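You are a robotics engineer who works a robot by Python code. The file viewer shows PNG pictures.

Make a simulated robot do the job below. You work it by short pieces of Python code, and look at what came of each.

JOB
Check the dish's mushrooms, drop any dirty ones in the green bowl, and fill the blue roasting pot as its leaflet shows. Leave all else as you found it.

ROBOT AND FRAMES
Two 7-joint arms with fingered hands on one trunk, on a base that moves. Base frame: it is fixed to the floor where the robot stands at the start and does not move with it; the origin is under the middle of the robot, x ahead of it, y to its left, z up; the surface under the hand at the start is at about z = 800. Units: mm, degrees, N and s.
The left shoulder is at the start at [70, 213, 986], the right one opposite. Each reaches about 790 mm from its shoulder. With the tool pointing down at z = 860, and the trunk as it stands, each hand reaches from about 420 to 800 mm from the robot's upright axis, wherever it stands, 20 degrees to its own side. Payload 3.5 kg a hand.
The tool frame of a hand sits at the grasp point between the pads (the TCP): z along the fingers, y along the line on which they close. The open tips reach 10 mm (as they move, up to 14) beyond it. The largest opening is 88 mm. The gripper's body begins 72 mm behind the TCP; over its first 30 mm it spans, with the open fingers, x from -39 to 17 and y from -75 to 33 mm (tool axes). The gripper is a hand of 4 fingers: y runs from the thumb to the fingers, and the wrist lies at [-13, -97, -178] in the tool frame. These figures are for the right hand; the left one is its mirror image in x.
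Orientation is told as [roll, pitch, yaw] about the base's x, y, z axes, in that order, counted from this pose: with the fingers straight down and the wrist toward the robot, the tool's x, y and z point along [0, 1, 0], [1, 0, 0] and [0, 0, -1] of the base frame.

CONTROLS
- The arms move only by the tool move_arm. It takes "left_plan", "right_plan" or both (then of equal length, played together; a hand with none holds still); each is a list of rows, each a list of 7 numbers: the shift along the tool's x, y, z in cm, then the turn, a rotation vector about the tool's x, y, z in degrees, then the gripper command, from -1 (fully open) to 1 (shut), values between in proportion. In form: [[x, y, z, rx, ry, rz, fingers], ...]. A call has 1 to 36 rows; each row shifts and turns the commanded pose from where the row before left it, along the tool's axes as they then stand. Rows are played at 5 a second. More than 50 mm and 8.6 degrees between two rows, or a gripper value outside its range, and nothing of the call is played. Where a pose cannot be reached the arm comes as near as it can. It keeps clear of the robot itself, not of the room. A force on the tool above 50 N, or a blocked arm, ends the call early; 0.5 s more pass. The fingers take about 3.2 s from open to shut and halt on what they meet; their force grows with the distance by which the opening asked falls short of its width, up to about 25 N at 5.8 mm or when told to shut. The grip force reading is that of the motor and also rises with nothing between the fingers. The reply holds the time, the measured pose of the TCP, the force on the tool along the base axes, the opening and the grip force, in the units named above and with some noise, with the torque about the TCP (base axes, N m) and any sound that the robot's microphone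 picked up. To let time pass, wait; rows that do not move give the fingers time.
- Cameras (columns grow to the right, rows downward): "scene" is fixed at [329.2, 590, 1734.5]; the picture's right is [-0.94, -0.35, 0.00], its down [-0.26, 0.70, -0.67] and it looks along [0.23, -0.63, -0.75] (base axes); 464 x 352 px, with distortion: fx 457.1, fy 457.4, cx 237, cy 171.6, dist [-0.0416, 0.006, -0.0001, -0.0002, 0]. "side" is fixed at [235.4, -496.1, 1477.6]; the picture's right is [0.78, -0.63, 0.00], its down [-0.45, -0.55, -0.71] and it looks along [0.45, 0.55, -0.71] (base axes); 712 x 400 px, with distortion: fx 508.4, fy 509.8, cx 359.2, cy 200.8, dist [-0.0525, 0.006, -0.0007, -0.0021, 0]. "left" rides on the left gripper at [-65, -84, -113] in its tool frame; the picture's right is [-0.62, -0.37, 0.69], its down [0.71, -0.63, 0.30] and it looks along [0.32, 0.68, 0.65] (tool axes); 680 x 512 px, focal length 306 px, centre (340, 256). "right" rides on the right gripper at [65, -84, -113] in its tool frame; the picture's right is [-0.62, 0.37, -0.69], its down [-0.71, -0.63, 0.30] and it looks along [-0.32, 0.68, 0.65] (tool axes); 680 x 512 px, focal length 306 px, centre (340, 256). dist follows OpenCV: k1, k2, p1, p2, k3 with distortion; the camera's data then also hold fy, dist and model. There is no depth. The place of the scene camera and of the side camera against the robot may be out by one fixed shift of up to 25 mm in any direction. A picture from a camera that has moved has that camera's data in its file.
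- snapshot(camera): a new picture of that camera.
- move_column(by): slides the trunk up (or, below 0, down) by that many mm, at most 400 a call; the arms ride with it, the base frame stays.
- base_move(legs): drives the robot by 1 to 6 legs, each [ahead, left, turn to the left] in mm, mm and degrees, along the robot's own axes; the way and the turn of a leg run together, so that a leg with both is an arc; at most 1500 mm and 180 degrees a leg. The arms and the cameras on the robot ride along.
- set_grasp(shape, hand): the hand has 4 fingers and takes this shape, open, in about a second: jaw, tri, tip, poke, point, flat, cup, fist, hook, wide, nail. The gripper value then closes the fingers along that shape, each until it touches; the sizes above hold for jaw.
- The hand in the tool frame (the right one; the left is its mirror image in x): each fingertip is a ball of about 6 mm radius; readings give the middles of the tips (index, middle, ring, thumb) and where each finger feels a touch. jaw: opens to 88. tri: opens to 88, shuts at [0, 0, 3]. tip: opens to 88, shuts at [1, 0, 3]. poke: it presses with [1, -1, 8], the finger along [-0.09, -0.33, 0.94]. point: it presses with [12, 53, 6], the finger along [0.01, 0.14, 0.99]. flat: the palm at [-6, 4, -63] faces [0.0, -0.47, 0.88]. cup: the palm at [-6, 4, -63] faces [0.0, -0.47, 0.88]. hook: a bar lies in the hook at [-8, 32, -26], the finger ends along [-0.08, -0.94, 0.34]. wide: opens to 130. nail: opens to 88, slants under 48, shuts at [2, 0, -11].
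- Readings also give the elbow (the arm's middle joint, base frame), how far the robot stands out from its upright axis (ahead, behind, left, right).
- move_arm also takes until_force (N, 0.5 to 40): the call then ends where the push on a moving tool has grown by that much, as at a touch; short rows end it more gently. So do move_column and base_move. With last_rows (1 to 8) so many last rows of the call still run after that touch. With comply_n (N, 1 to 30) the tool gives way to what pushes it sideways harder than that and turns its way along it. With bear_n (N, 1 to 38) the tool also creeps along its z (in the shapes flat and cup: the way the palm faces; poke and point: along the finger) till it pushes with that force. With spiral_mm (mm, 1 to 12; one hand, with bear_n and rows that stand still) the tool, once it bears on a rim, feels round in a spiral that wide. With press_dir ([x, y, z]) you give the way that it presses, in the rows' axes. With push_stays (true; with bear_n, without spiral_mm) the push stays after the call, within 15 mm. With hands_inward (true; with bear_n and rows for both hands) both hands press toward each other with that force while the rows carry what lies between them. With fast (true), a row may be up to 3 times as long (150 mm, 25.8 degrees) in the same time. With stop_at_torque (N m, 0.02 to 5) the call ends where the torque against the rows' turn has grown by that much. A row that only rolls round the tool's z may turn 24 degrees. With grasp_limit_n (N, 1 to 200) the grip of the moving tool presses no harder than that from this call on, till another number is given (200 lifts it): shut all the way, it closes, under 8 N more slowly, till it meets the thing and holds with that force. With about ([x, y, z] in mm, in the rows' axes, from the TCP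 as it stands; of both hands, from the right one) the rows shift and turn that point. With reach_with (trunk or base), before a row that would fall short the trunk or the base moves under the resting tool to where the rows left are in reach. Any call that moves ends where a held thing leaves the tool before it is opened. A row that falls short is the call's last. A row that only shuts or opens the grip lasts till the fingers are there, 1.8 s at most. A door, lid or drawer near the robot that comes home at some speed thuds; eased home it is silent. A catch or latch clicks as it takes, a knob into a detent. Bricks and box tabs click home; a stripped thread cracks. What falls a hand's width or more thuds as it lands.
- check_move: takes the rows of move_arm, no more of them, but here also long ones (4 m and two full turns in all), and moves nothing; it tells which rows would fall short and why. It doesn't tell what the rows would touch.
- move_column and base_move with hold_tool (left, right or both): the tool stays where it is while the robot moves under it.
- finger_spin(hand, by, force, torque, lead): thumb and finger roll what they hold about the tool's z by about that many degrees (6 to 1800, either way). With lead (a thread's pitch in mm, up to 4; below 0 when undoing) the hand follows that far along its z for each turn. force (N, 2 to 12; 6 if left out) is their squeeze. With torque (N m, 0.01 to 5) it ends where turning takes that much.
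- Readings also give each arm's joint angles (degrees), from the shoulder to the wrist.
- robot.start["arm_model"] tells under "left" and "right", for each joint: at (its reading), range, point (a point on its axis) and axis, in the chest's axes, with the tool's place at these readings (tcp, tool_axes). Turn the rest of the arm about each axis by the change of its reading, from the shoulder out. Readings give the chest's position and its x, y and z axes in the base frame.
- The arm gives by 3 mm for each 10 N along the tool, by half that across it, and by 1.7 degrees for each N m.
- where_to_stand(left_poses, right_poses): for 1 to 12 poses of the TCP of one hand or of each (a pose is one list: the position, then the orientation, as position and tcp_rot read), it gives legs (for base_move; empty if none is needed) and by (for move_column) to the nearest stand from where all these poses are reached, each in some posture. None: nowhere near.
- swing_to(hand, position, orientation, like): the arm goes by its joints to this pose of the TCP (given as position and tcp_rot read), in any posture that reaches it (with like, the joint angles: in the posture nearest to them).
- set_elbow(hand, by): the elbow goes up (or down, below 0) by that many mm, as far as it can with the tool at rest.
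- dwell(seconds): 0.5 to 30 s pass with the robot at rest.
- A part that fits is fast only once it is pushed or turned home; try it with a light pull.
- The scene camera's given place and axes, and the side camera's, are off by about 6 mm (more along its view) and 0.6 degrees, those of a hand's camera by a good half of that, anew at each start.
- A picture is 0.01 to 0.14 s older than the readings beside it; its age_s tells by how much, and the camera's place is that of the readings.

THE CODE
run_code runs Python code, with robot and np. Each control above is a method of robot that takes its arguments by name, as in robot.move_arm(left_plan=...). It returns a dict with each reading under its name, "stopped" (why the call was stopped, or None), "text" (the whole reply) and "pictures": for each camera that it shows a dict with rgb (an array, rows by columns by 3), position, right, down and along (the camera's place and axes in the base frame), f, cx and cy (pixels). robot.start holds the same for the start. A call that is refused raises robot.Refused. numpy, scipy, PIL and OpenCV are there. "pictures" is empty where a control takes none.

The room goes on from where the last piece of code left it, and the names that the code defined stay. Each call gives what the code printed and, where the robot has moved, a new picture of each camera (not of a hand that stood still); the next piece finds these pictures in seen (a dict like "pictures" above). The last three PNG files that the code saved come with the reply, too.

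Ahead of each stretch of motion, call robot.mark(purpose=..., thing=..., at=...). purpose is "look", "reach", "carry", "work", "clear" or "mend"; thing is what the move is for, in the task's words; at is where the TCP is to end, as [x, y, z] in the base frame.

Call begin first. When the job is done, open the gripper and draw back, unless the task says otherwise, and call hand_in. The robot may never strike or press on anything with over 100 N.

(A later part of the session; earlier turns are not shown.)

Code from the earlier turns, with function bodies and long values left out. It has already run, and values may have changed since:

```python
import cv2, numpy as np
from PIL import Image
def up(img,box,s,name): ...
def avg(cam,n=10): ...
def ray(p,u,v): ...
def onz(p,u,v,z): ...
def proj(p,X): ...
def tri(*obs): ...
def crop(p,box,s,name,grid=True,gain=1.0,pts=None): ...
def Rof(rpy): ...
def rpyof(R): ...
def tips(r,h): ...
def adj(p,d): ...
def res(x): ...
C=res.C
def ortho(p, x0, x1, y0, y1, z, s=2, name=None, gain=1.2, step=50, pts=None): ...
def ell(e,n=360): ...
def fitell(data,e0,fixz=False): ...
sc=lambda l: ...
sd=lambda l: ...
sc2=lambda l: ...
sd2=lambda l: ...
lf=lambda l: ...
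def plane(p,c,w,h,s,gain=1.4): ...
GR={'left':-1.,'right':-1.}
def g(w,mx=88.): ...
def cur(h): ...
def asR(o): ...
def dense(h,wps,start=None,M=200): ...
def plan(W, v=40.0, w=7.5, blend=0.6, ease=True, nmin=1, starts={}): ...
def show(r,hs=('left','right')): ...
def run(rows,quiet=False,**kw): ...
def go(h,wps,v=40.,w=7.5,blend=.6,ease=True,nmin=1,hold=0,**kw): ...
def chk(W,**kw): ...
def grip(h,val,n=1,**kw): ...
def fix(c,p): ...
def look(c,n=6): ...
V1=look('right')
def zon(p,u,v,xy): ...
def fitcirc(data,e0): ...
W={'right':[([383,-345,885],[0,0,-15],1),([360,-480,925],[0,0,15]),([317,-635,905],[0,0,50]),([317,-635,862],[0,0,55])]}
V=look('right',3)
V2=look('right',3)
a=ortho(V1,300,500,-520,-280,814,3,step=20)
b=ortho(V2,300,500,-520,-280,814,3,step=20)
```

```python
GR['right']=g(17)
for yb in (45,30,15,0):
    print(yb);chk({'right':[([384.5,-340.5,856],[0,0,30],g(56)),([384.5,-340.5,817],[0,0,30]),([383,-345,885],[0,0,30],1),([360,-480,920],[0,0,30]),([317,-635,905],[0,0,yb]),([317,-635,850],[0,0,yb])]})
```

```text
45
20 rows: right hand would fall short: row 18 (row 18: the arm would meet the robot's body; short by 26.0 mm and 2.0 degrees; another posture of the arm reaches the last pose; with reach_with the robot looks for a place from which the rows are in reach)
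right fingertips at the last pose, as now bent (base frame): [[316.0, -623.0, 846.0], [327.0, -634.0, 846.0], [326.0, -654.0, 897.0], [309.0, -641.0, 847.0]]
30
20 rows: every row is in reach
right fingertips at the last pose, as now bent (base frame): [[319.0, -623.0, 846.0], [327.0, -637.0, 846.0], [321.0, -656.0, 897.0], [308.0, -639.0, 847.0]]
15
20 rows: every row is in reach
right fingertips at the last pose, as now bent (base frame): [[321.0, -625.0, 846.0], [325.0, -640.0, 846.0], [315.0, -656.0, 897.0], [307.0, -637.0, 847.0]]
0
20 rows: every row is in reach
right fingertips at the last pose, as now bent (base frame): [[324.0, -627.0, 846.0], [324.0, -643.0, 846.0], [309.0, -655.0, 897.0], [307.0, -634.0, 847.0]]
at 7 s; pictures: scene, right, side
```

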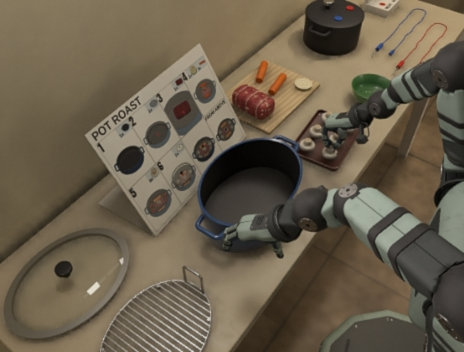

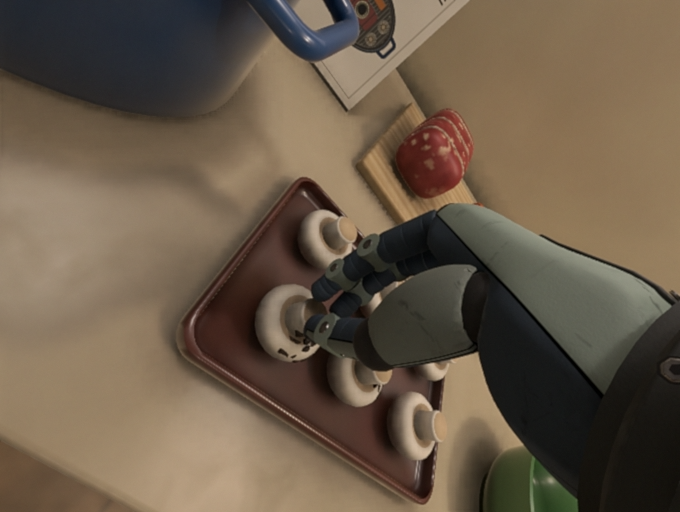

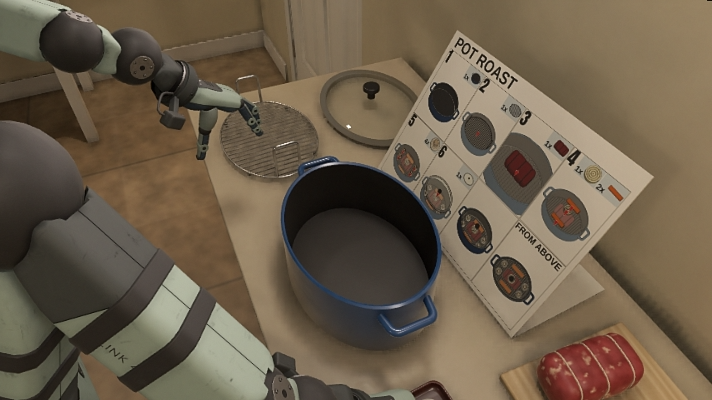

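```python
robot.mark(purpose='mend',thing='dirty mushroom',at=[384.5,-340.5,817])
GR['right']=g(57)
r=go('right',[([384.5,-340.5,852],[0,0,28]),([384.5,-340.5,816.5],[0,0,30])],v=12,w=4.8)
V=look('right',3);crop(V,(200,200,480,460),4,'a.png',grid=False,gain=1.3)
```

```text
t 10.9 stopped: None | base [-2.0, -0.2, 0.1] chest z 985.5
right [384.1, -339.0, 817.7] [0.1, 0.1, 29.9] F [-0.1, -0.1, 0.0] T [0.0, 0.01, 0.03] w 60.6 gf 0.1 
  tips [[7.9, 34.0, 4.1], [-8.7, 32.9, 4.0], [-21.8, -5.7, -46.0], [0.3, -35.8, 2.9]] q [151.3, 9.4, -52.3, 129.4, -54.4, -9.5, -62.2]
   right joints allow a turn about the tool's z of : [50.0, -160.0]
at 11 s; pictures: scene, right, side, a.png
```

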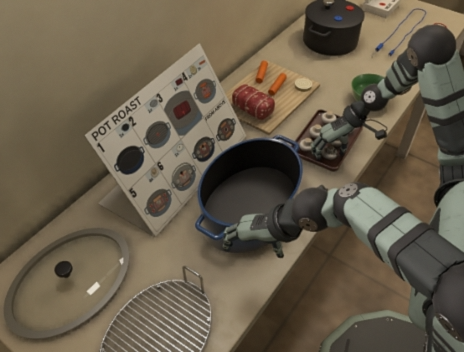

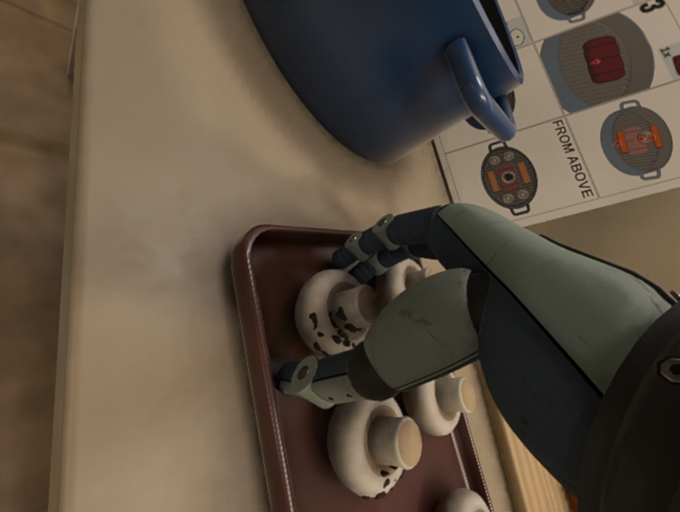

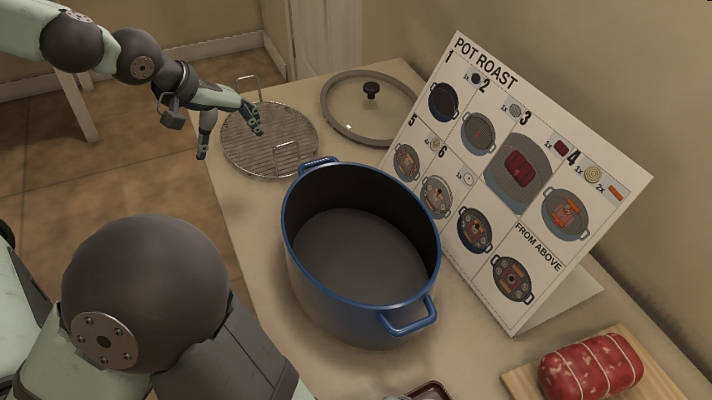

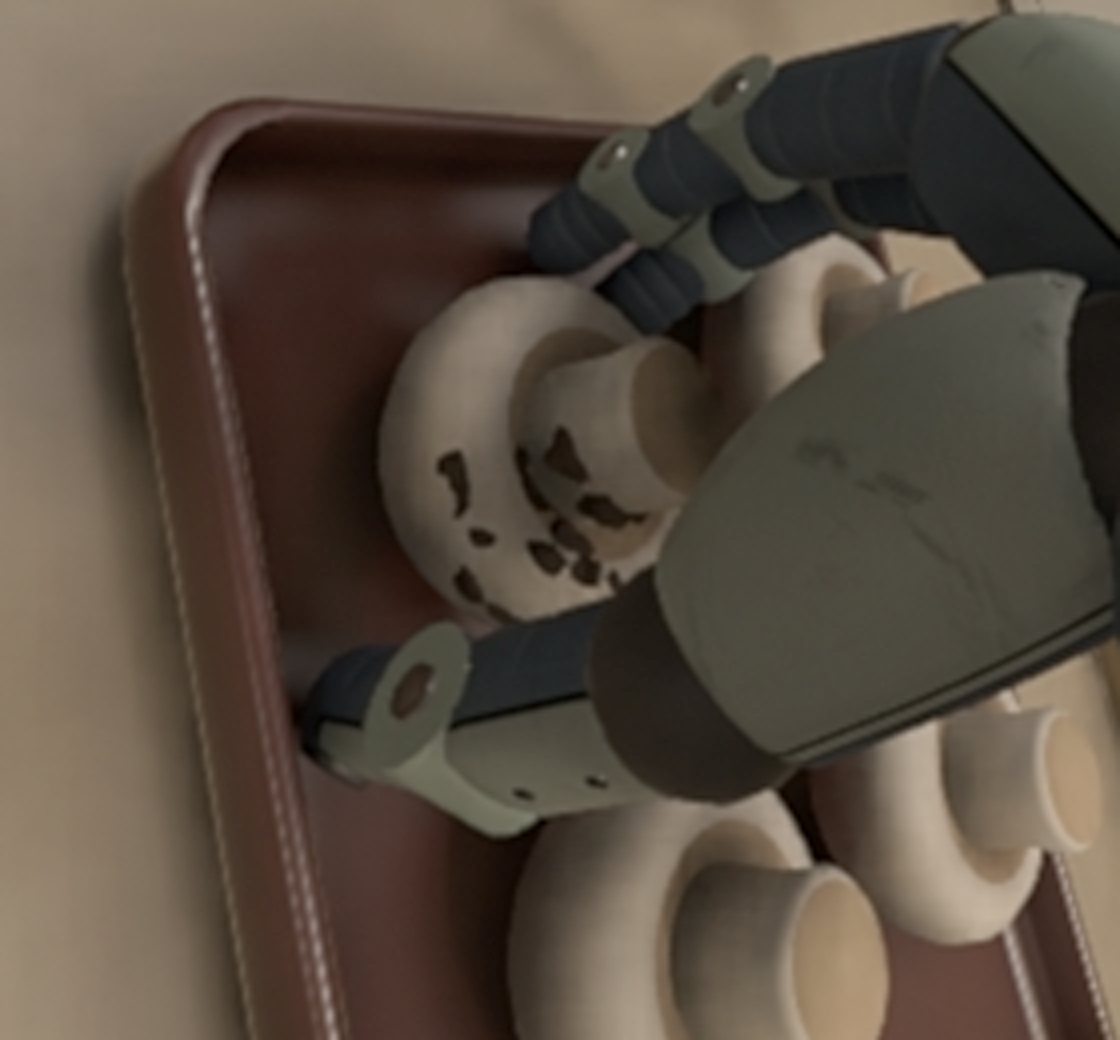

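```python
V3=V
r=run({'right_plan':[[-0.1,0,0.05,0,0,0,1],[0,0,0,0,0,0,1]]},grasp_limit_n=8)
if 36<r['right_width']<48:
    robot.mark(purpose='carry',thing='dirty mushroom',at=[317,-635,850])
    r=go('right',[([384,-341,870],[0,0,30],1),([378,-375,900],[0,0,30])],v=25)
V4=look('right',4);crop(V4,(150,150,550,512),3,'a.png',grid=False,gain=1.3)
```

```text
t 11.8 stopped: None | base [-2.0, -0.2, 0.1] chest z 985.5
right [384.4, -339.9, 818.1] [0.1, 0.1, 29.9] F [0.7, -0.3, 0.2] T [-0.02, 0.02, 0.01] w 48.3 gf 0.2 
  tips [[6.5, 26.5, 4.3], [-8.4, 24.6, 4.4], [-21.8, -5.7, -46.0], [0.3, -32.7, 2.6]] q [151.2, 9.4, -52.2, 129.2, -54.4, -9.6, -62.0]
   right joints allow a turn about the tool's z of : [50.0, -160.0]
at 12 s; pictures: scene, right, side, a.png
```

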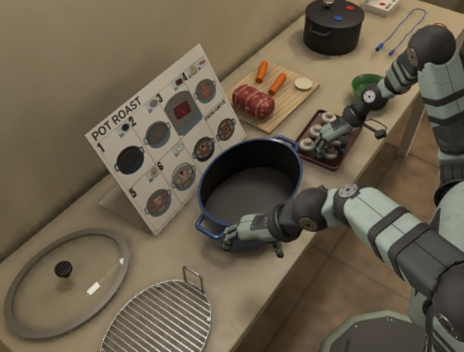

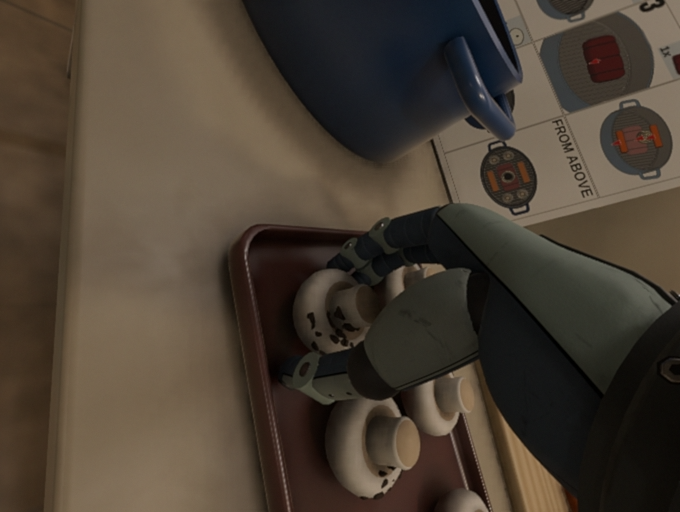

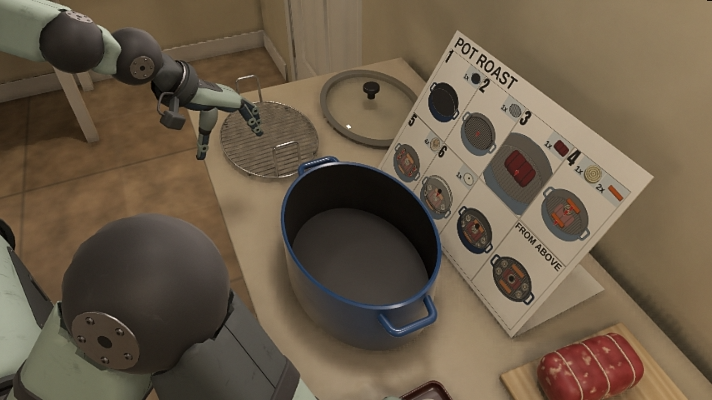

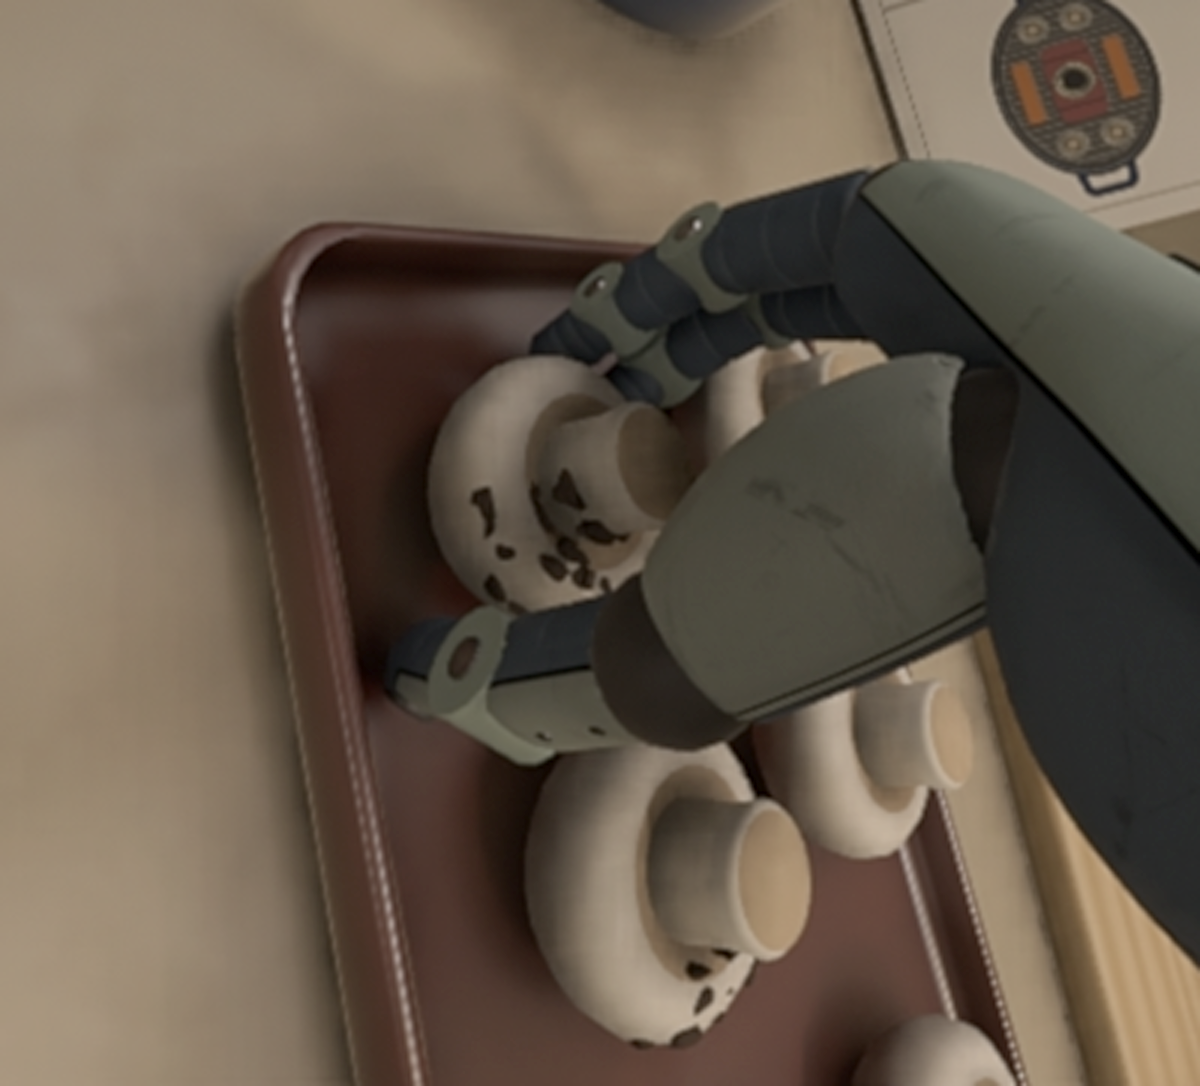

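```python
r=grip('right',1,2)
V4=look('right',3);crop(V4,(200,200,480,460),4,'a.png',grid=False,gain=1.3)
```

```text
t 12.9 stopped: None | base [-2.0, -0.2, 0.1] chest z 985.5
right [384.5, -340.0, 818.0] [0.1, 0.1, 29.9] F [-0.4, 0.1, 0.4] T [0.01, 0.01, 0.01] w 30.4 gf 7.3 
  tips [[7.2, 15.6, 3.5], [-8.7, 17.4, 4.0], [-21.2, -6.0, -48.7], [0.9, -29.1, 3.3]] q [151.2, 9.4, -52.2, 129.2, -54.4, -9.5, -62.0]
   left_mean force : [-0.1, 0.19, 0.09]
   right_mean force : [0.18, 0.07, -0.03]
   right_touch : [[5.9, 13.0, 0.9], [-7.1, 13.5, 1.9], None, [-0.6, -26.3, -1.4]]
   right joints allow a turn about the tool's z of : [50.0, -160.0]
at 13 s; pictures: scene, right, side, a.png
```

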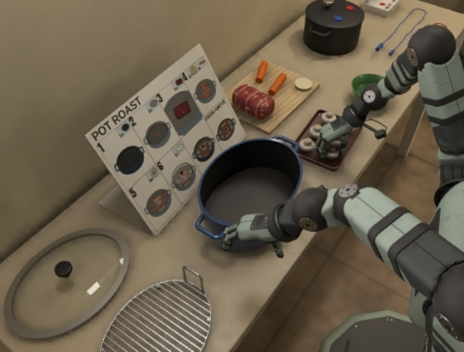

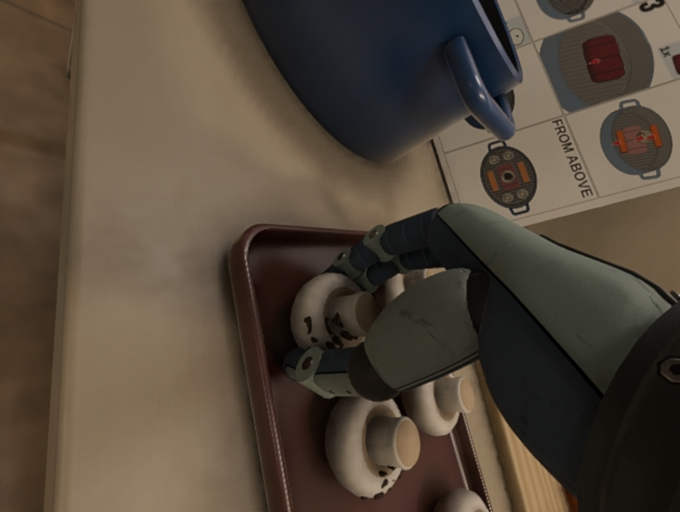

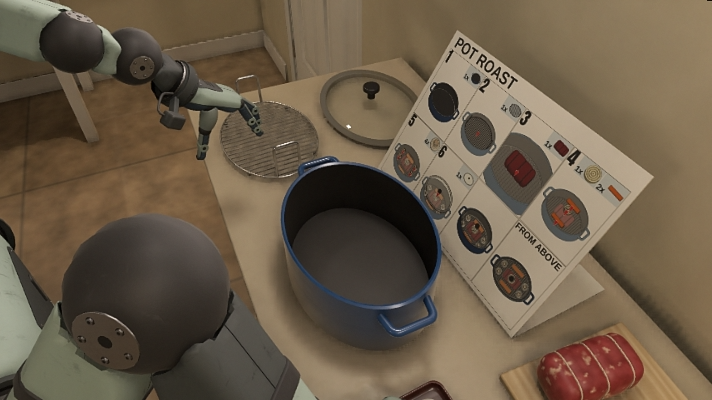

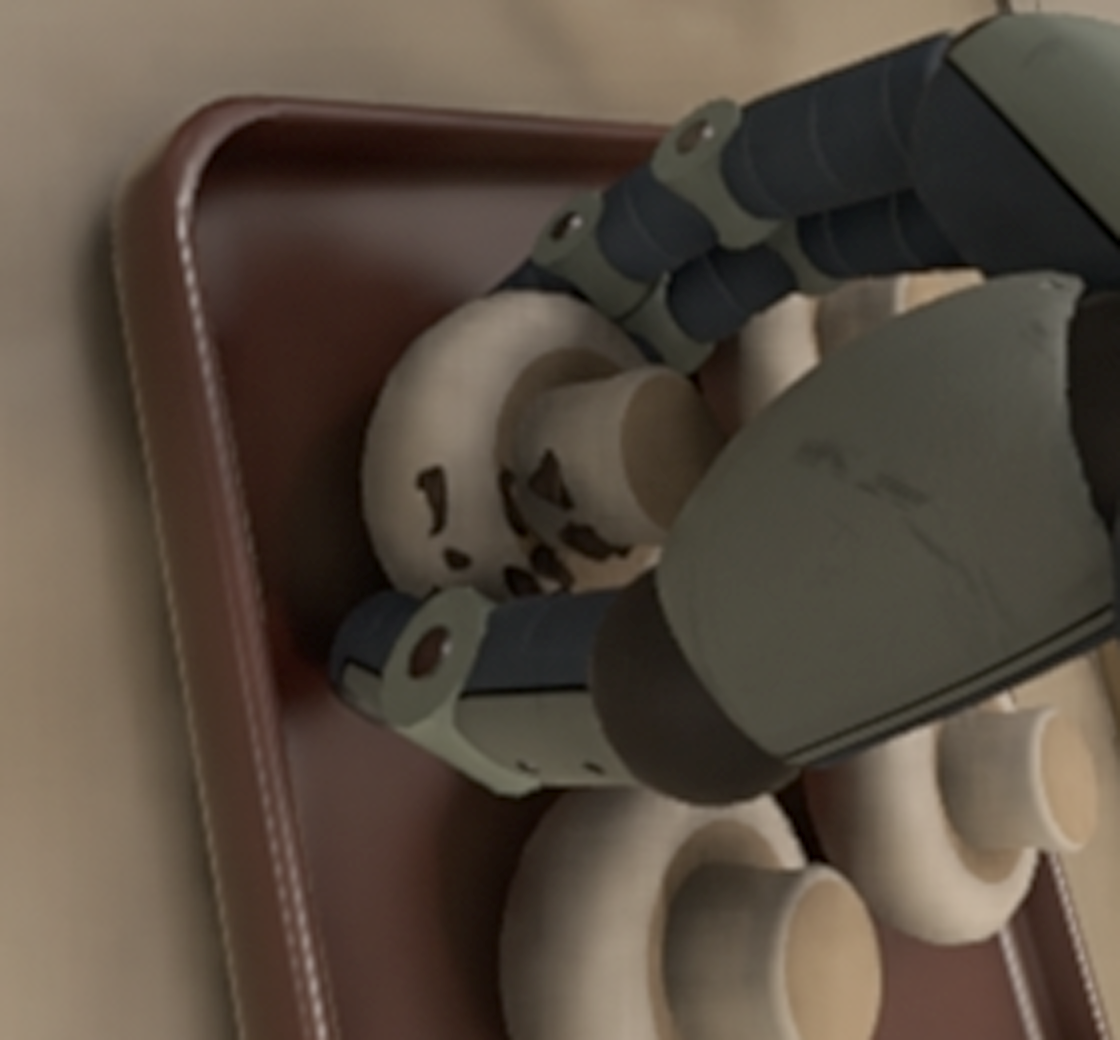

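```python
robot.mark(purpose='carry',thing='dirty mushroom',at=[327,-643,840])
r=go('right',[([384,-341,880],[0,0,30],1),([365,-450,912],[0,0,30]),([327,-643,905],[0,0,25]),([327,-643,840],[0,0,25])],v=34)
V5=look('right',4);crop(V5,(0,0,680,512),2,'a.png',grid=False,gain=1.3)
```

```text
t 16.4 stopped: None | base [-2.0, -0.2, 0.1] chest z 986.4
right [325.8, -643.8, 836.8] [0.0, -0.2, 25.2] F [-0.4, 0.2, 0.1] T [0.04, 0.02, -0.04] w 27.5 gf 7.6 
  tips [[8.4, 13.8, 4.2], [-7.5, 15.3, 4.4], [-21.1, -3.9, -54.6], [-0.1, -28.8, 2.2]] q [161.0, 58.4, -66.2, 57.7, -65.1, -51.2, -46.4]
   right_touch : [[6.9, 11.0, 0.9], [-6.0, 12.6, 1.4], None, [0.4, -26.6, -2.1]]
   right joints allow a turn about the tool's z of : [240.0, -10.0]
at 16 s; pictures: scene, right, side, a.png
```

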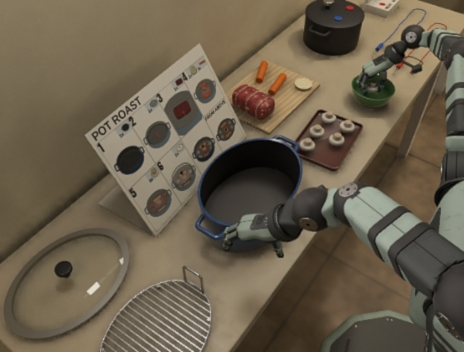

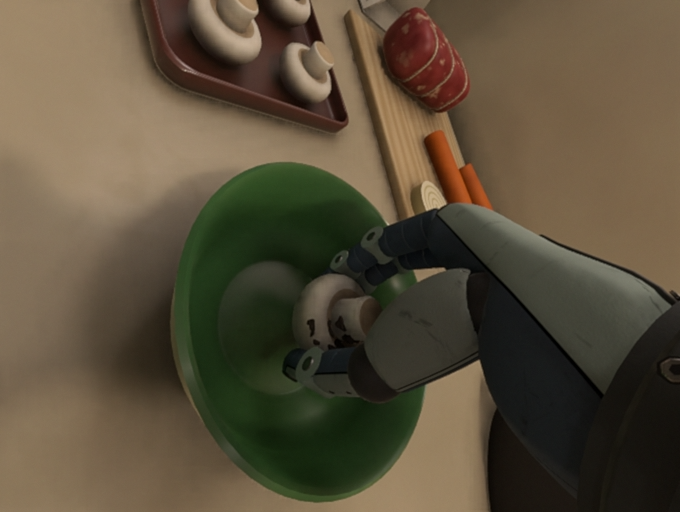

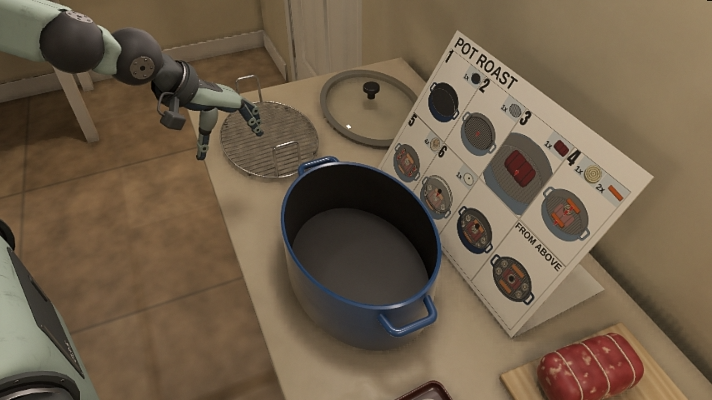

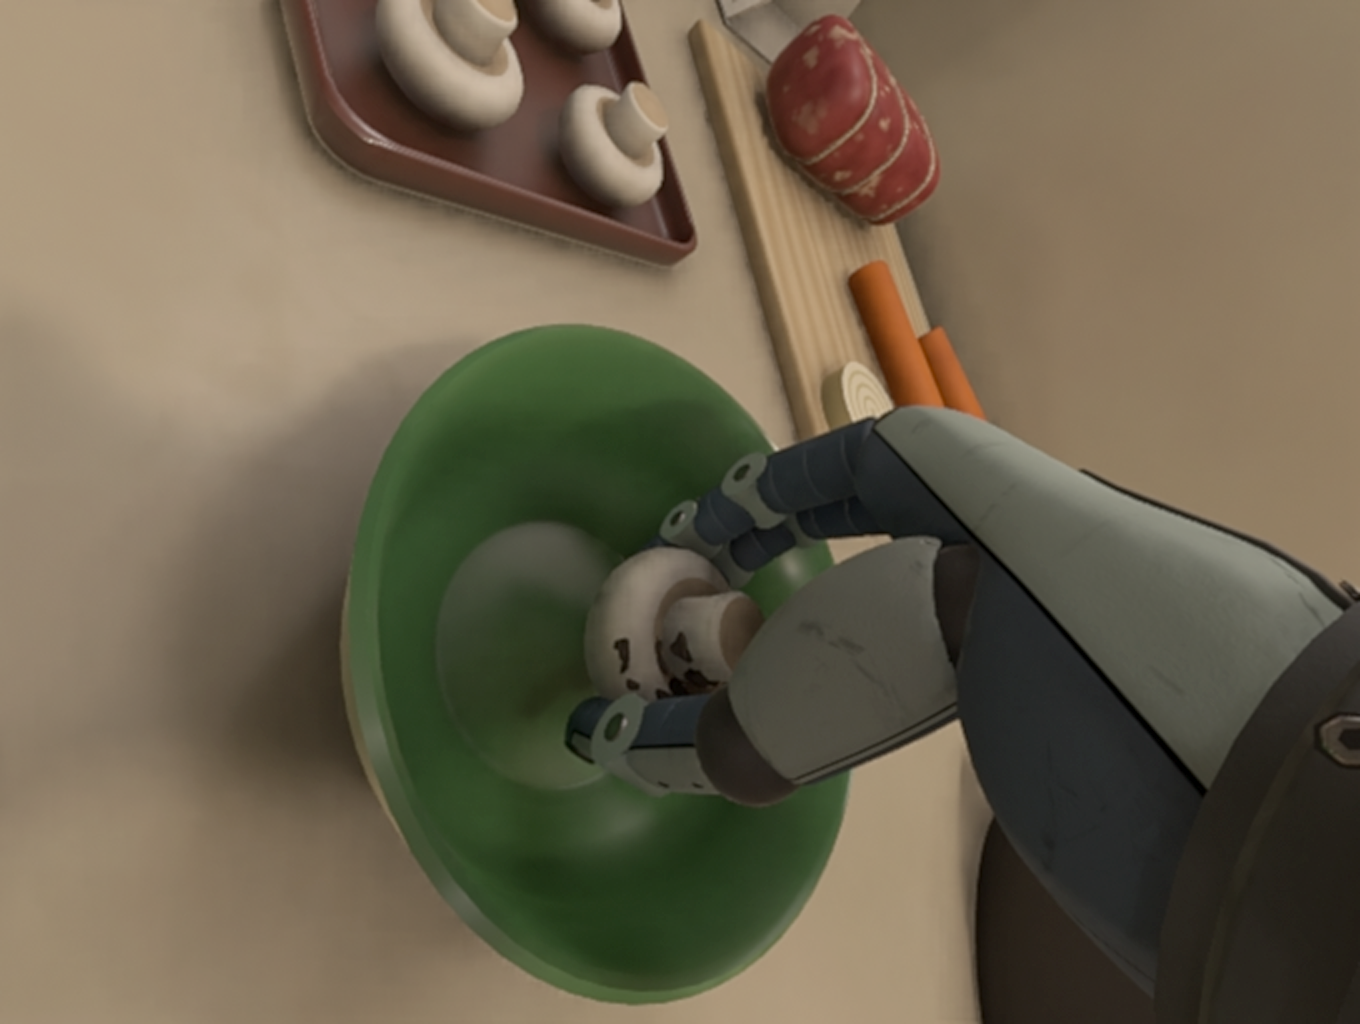

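```python
SC2=look('scene',10)
m4=onz(V3,406.5,443,839);print(m4)
bowl,f=fitcirc([(C['scene'],[(220+x/7-.5,40+y/7-.5) for x,y in [(924,310),(950,375),(1020,415),(1100,426),(1190,400),(1224,340),(1180,275),(1080,238)]]),(V5,[(x/2-.5,y/2-.5) for x,y in [(570,325),(700,375),(450,378),(372,520),(362,680),(410,840),(520,960),(640,1002),(780,940),(845,800)]])],[313,-637,850,66])
print(bowl,f)
robot.mark(purpose='clear',thing='dirty mushroom',at=[326,-643,905])
r=grip('right',g(56))
robot.mark(purpose='reach',thing='second dirty mushroom',at=[378,-402,819])
r=go('right',[([325,-641,900],[0,0,25]),([355,-500,905],[0,0,32]),([378,-402,880],[0,0,35]),([378,-402,850],[0,0,35])],v=36)
V6=look('right',4);crop(V6,(0,0,680,512),2,'a.png',grid=False,gain=1.3,pts=[m4])
```

```text
[ 377.44726124 -401.57515409  839.        ]
[ 318.  -641.   851.2   69.1] [-5.1  0.7  3.   1.8 -1.  -0.3  0.7 -1.3  1.1  0.7 -1.  -1.8 -1.4 -0.5
 -0.3  0.8  2.2  1.5]
t 18.1 stopped: None | base [-2.0, -0.2, 0.1] chest z 986.4
right [326.1, -643.8, 837.0] [0.0, -0.2, 25.2] F [0.7, 0.3, -0.1] T [0.0, -0.02, 0.0] w 59.0 gf 0.1 
  tips [[8.2, 34.0, 4.4], [-8.3, 34.3, 2.2], [-21.4, -5.4, -46.8], [0.8, -37.9, 1.5]] q [161.0, 58.4, -66.1, 57.6, -65.1, -51.3, -46.4]
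   left_mean force : [0.11, -0.16, 0.25]
   right_mean force : [0.08, -0.21, -0.23]
   right joints allow a turn about the tool's z of : [240.0, -10.0]
t 20.9 stopped: None | base [-2.0, -0.2, 0.1] chest z 986.2
right [380.0, -403.2, 850.5] [0.0, 0.4, 34.5] F [-0.5, 0.6, -0.4] T [0.03, 0.01, -0.05] w 56.6 gf 0.1 
  tips [[8.2, 34.0, 4.4], [-8.3, 34.3, 2.2], [-21.4, -5.4, -46.8], [0.0, -34.9, 2.3]] q [149.2, 13.5, -63.4, 115.4, -66.5, -22.3, -60.5]
   right joints allow a turn about the tool's z of : [70.0, -150.0]
at 21 s; pictures: scene, right, side, a.png
```

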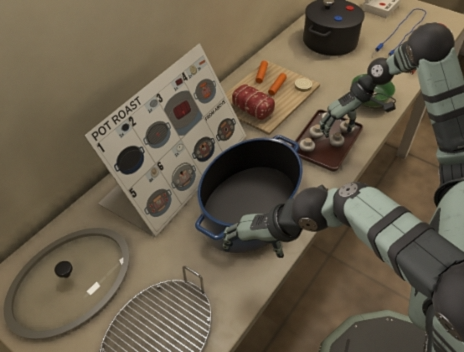

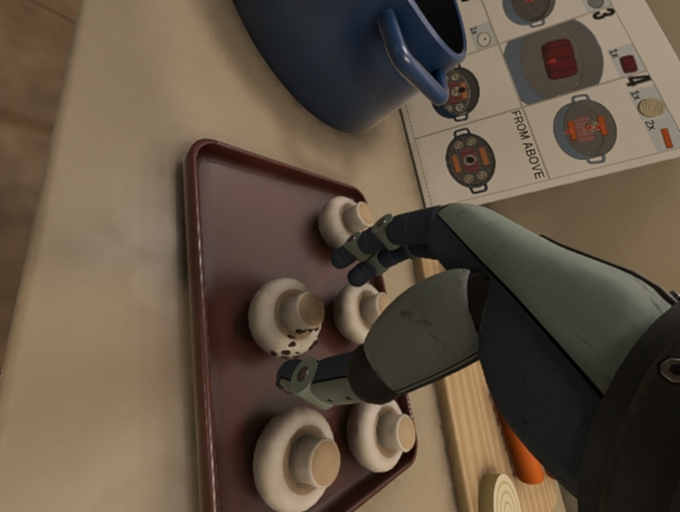

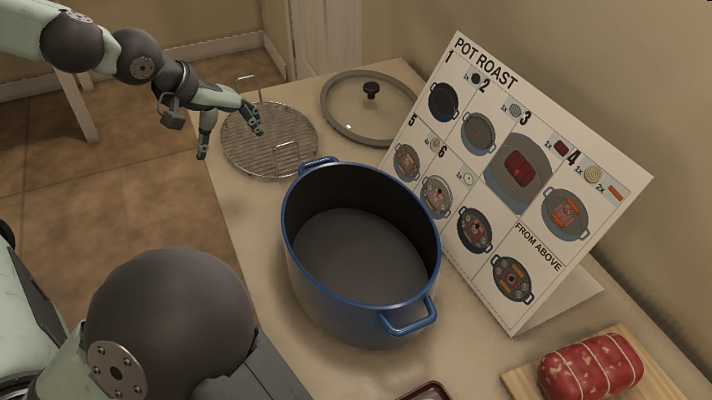

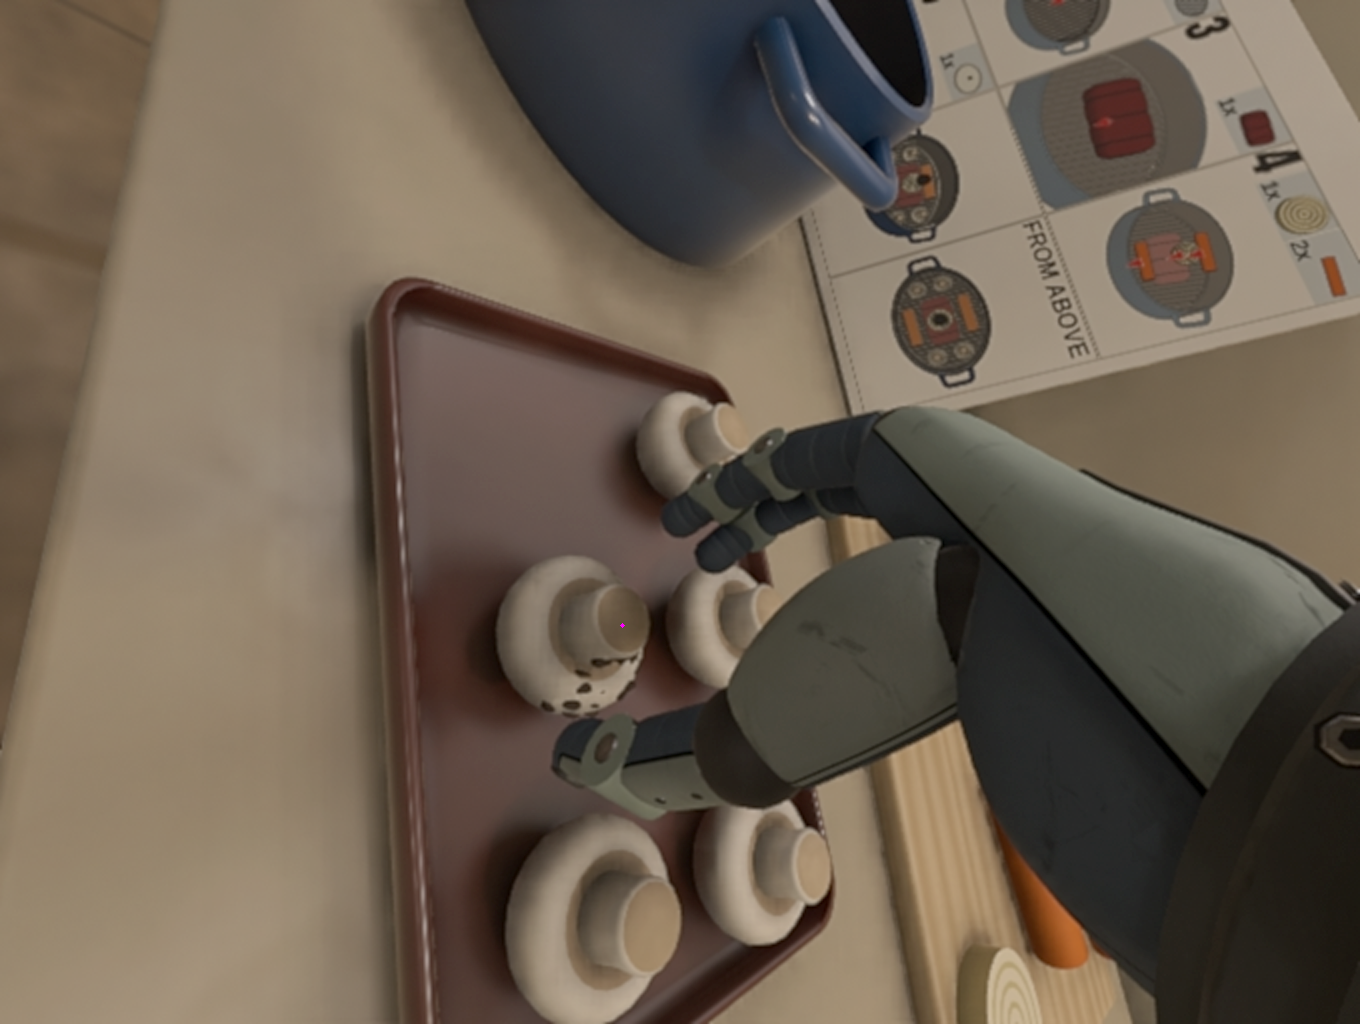

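```python
r=go('right',[([377.5,-401.8,819],[0,0,35])],v=16)
def close(h,lim,n=3):
    r=grip(h,1,n,grasp_limit_n=lim,quiet=True)
    k=0
    while r[h+'_grasp_force']<.6*lim and k<2 and not r['stopped']:
        r=grip(h,1,2,quiet=True);k+=1
    show(r,[h]);return r
r=close('right',8)
V=look('right',3);crop(V,(200,200,480,460),4,'a.png',grid=False,gain=1.3)
```

```text
t 22.2 stopped: None | base [-2.0, -0.2, 0.1] chest z 986.2
right [378.2, -400.9, 819.7] [-0.1, -0.1, 35.1] F [-0.5, 0.1, 0.4] T [0.01, 0.0, 0.0] w 56.6 gf 0.1 
  tips [[8.2, 34.0, 4.4], [-8.3, 34.3, 2.2], [-21.4, -5.4, -46.8], [0.0, -34.9, 2.3]] q [145.5, 16.5, -61.6, 116.8, -65.5, -18.2, -65.4]
   right joints allow a turn about the tool's z of : [70.0, -150.0]
t 24.3 stopped: None | base [-2.0, -0.2, 0.1] chest z 986.2
right [378.3, -401.0, 819.9] [-0.1, -0.2, 35.0] F [-0.8, -0.2, -0.8] T [0.0, 0.01, 0.01] w 36.4 gf 6.8 
  tips [[8.7, 23.1, 2.7], [-6.7, 23.7, 2.5], [-21.3, -5.8, -52.8], [0.5, -26.4, 2.1]] q [145.5, 16.4, -61.7, 116.9, -65.5, -18.2, -65.4]
   left_mean force : [-0.04, -0.05, -0.12]
   right_mean force : [-0.17, 0.11, 0.09]
   right_touch : [[7.3, 18.5, 1.4], [-5.7, 18.3, 1.1], None, [1.2, -22.1, 1.2]]
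   right joints allow a turn about the tool's z of : [70.0, -150.0]
at 24 s; pictures: scene, right, side, a.png
```

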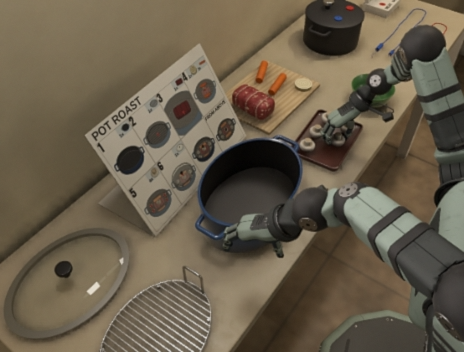

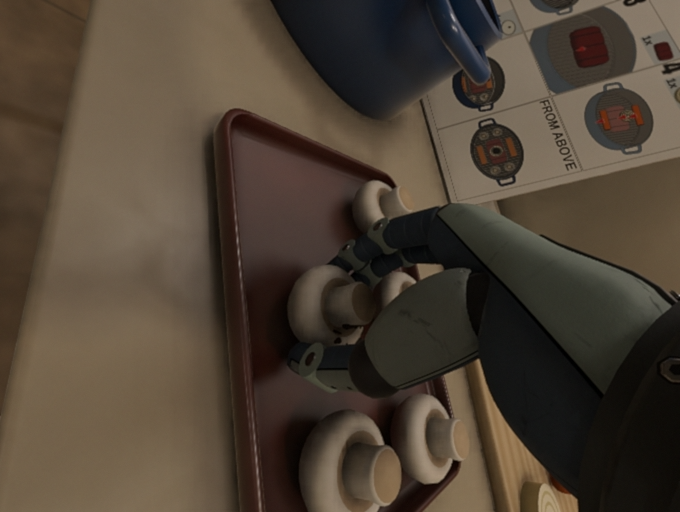

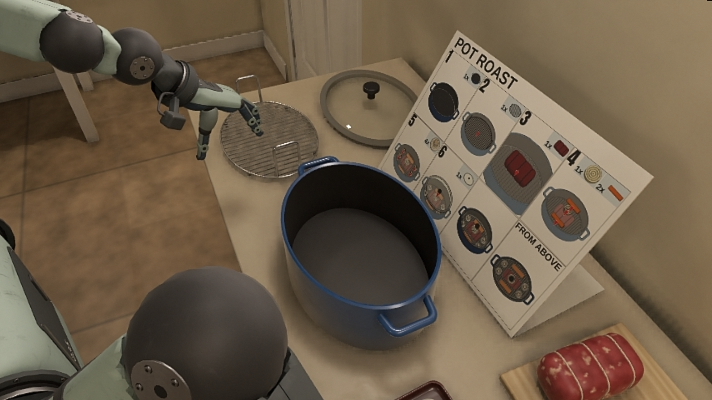

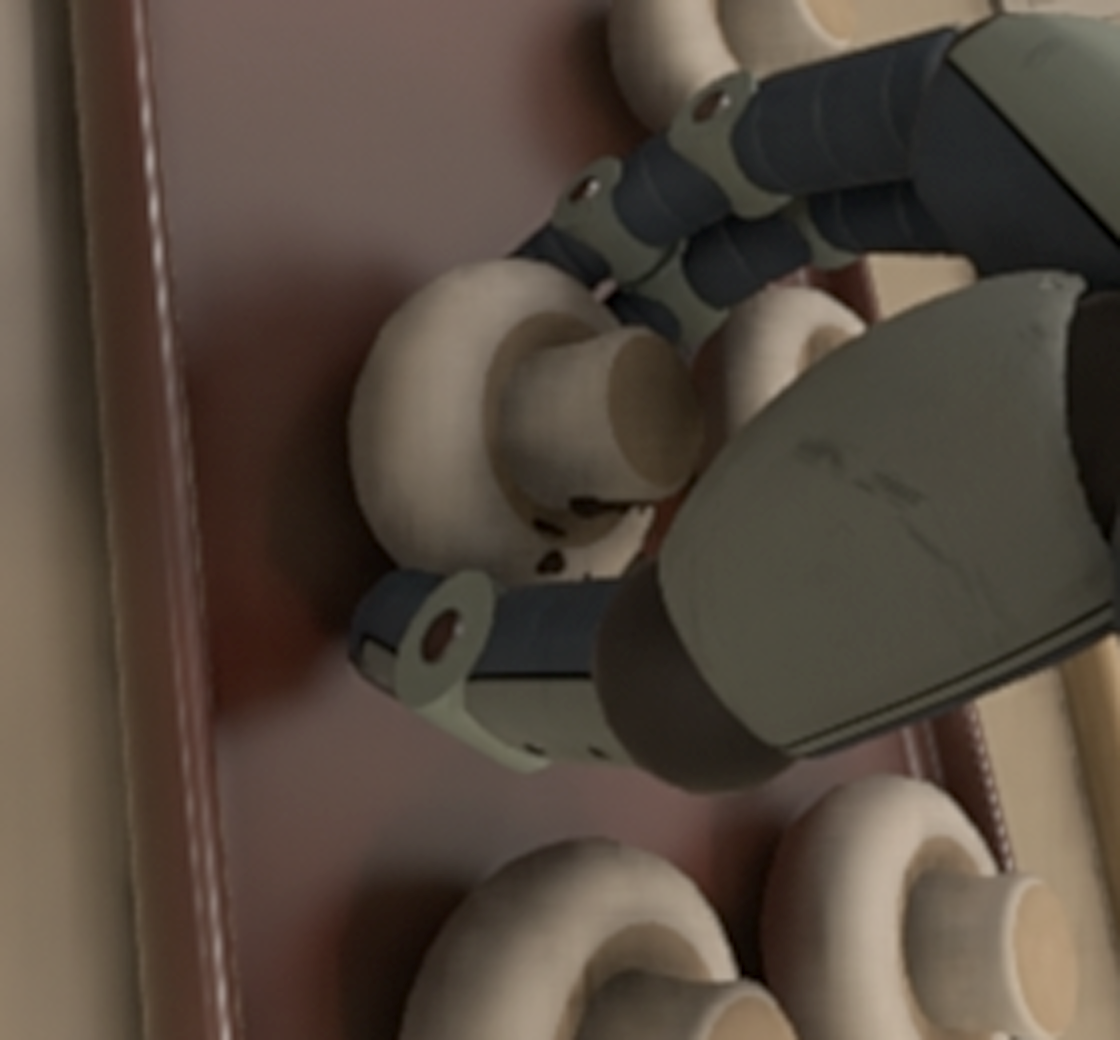

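```python
robot.mark(purpose='carry',thing='second dirty mushroom',at=[310,-622,855])
r=go('right',[([378,-401,880],[0,0,35],1),([355,-480,910],[0,0,32]),([310,-622,900],[0,0,28])],v=34)
V7=look('right',6);crop(V7,(100,0,500,400),3,'a.png',grid=False,gain=1.3)
```

```text
t 27.1 stopped: None | base [-2.0, -0.2, 0.1] chest z 985.5
right [311.1, -623.3, 898.6] [-0.1, -0.2, 28.5] F [-0.1, -0.1, 0.1] T [0.0, -0.02, -0.03] w 35.1 gf 7.6 
  tips [[8.7, 23.1, 2.7], [-7.6, 21.7, 3.3], [-21.3, -4.1, -54.8], [0.5, -26.4, 2.1]] q [169.9, 51.9, -70.7, 60.8, -70.8, -57.5, -41.8]
   right_touch : [[7.3, 18.3, 2.4], [-7.5, 19.3, 1.8], None, [0.6, -21.8, 2.3]]
   right joints allow a turn about the tool's z of : [250.0, -10.0]
at 27 s; pictures: scene, right, side, a.png
```

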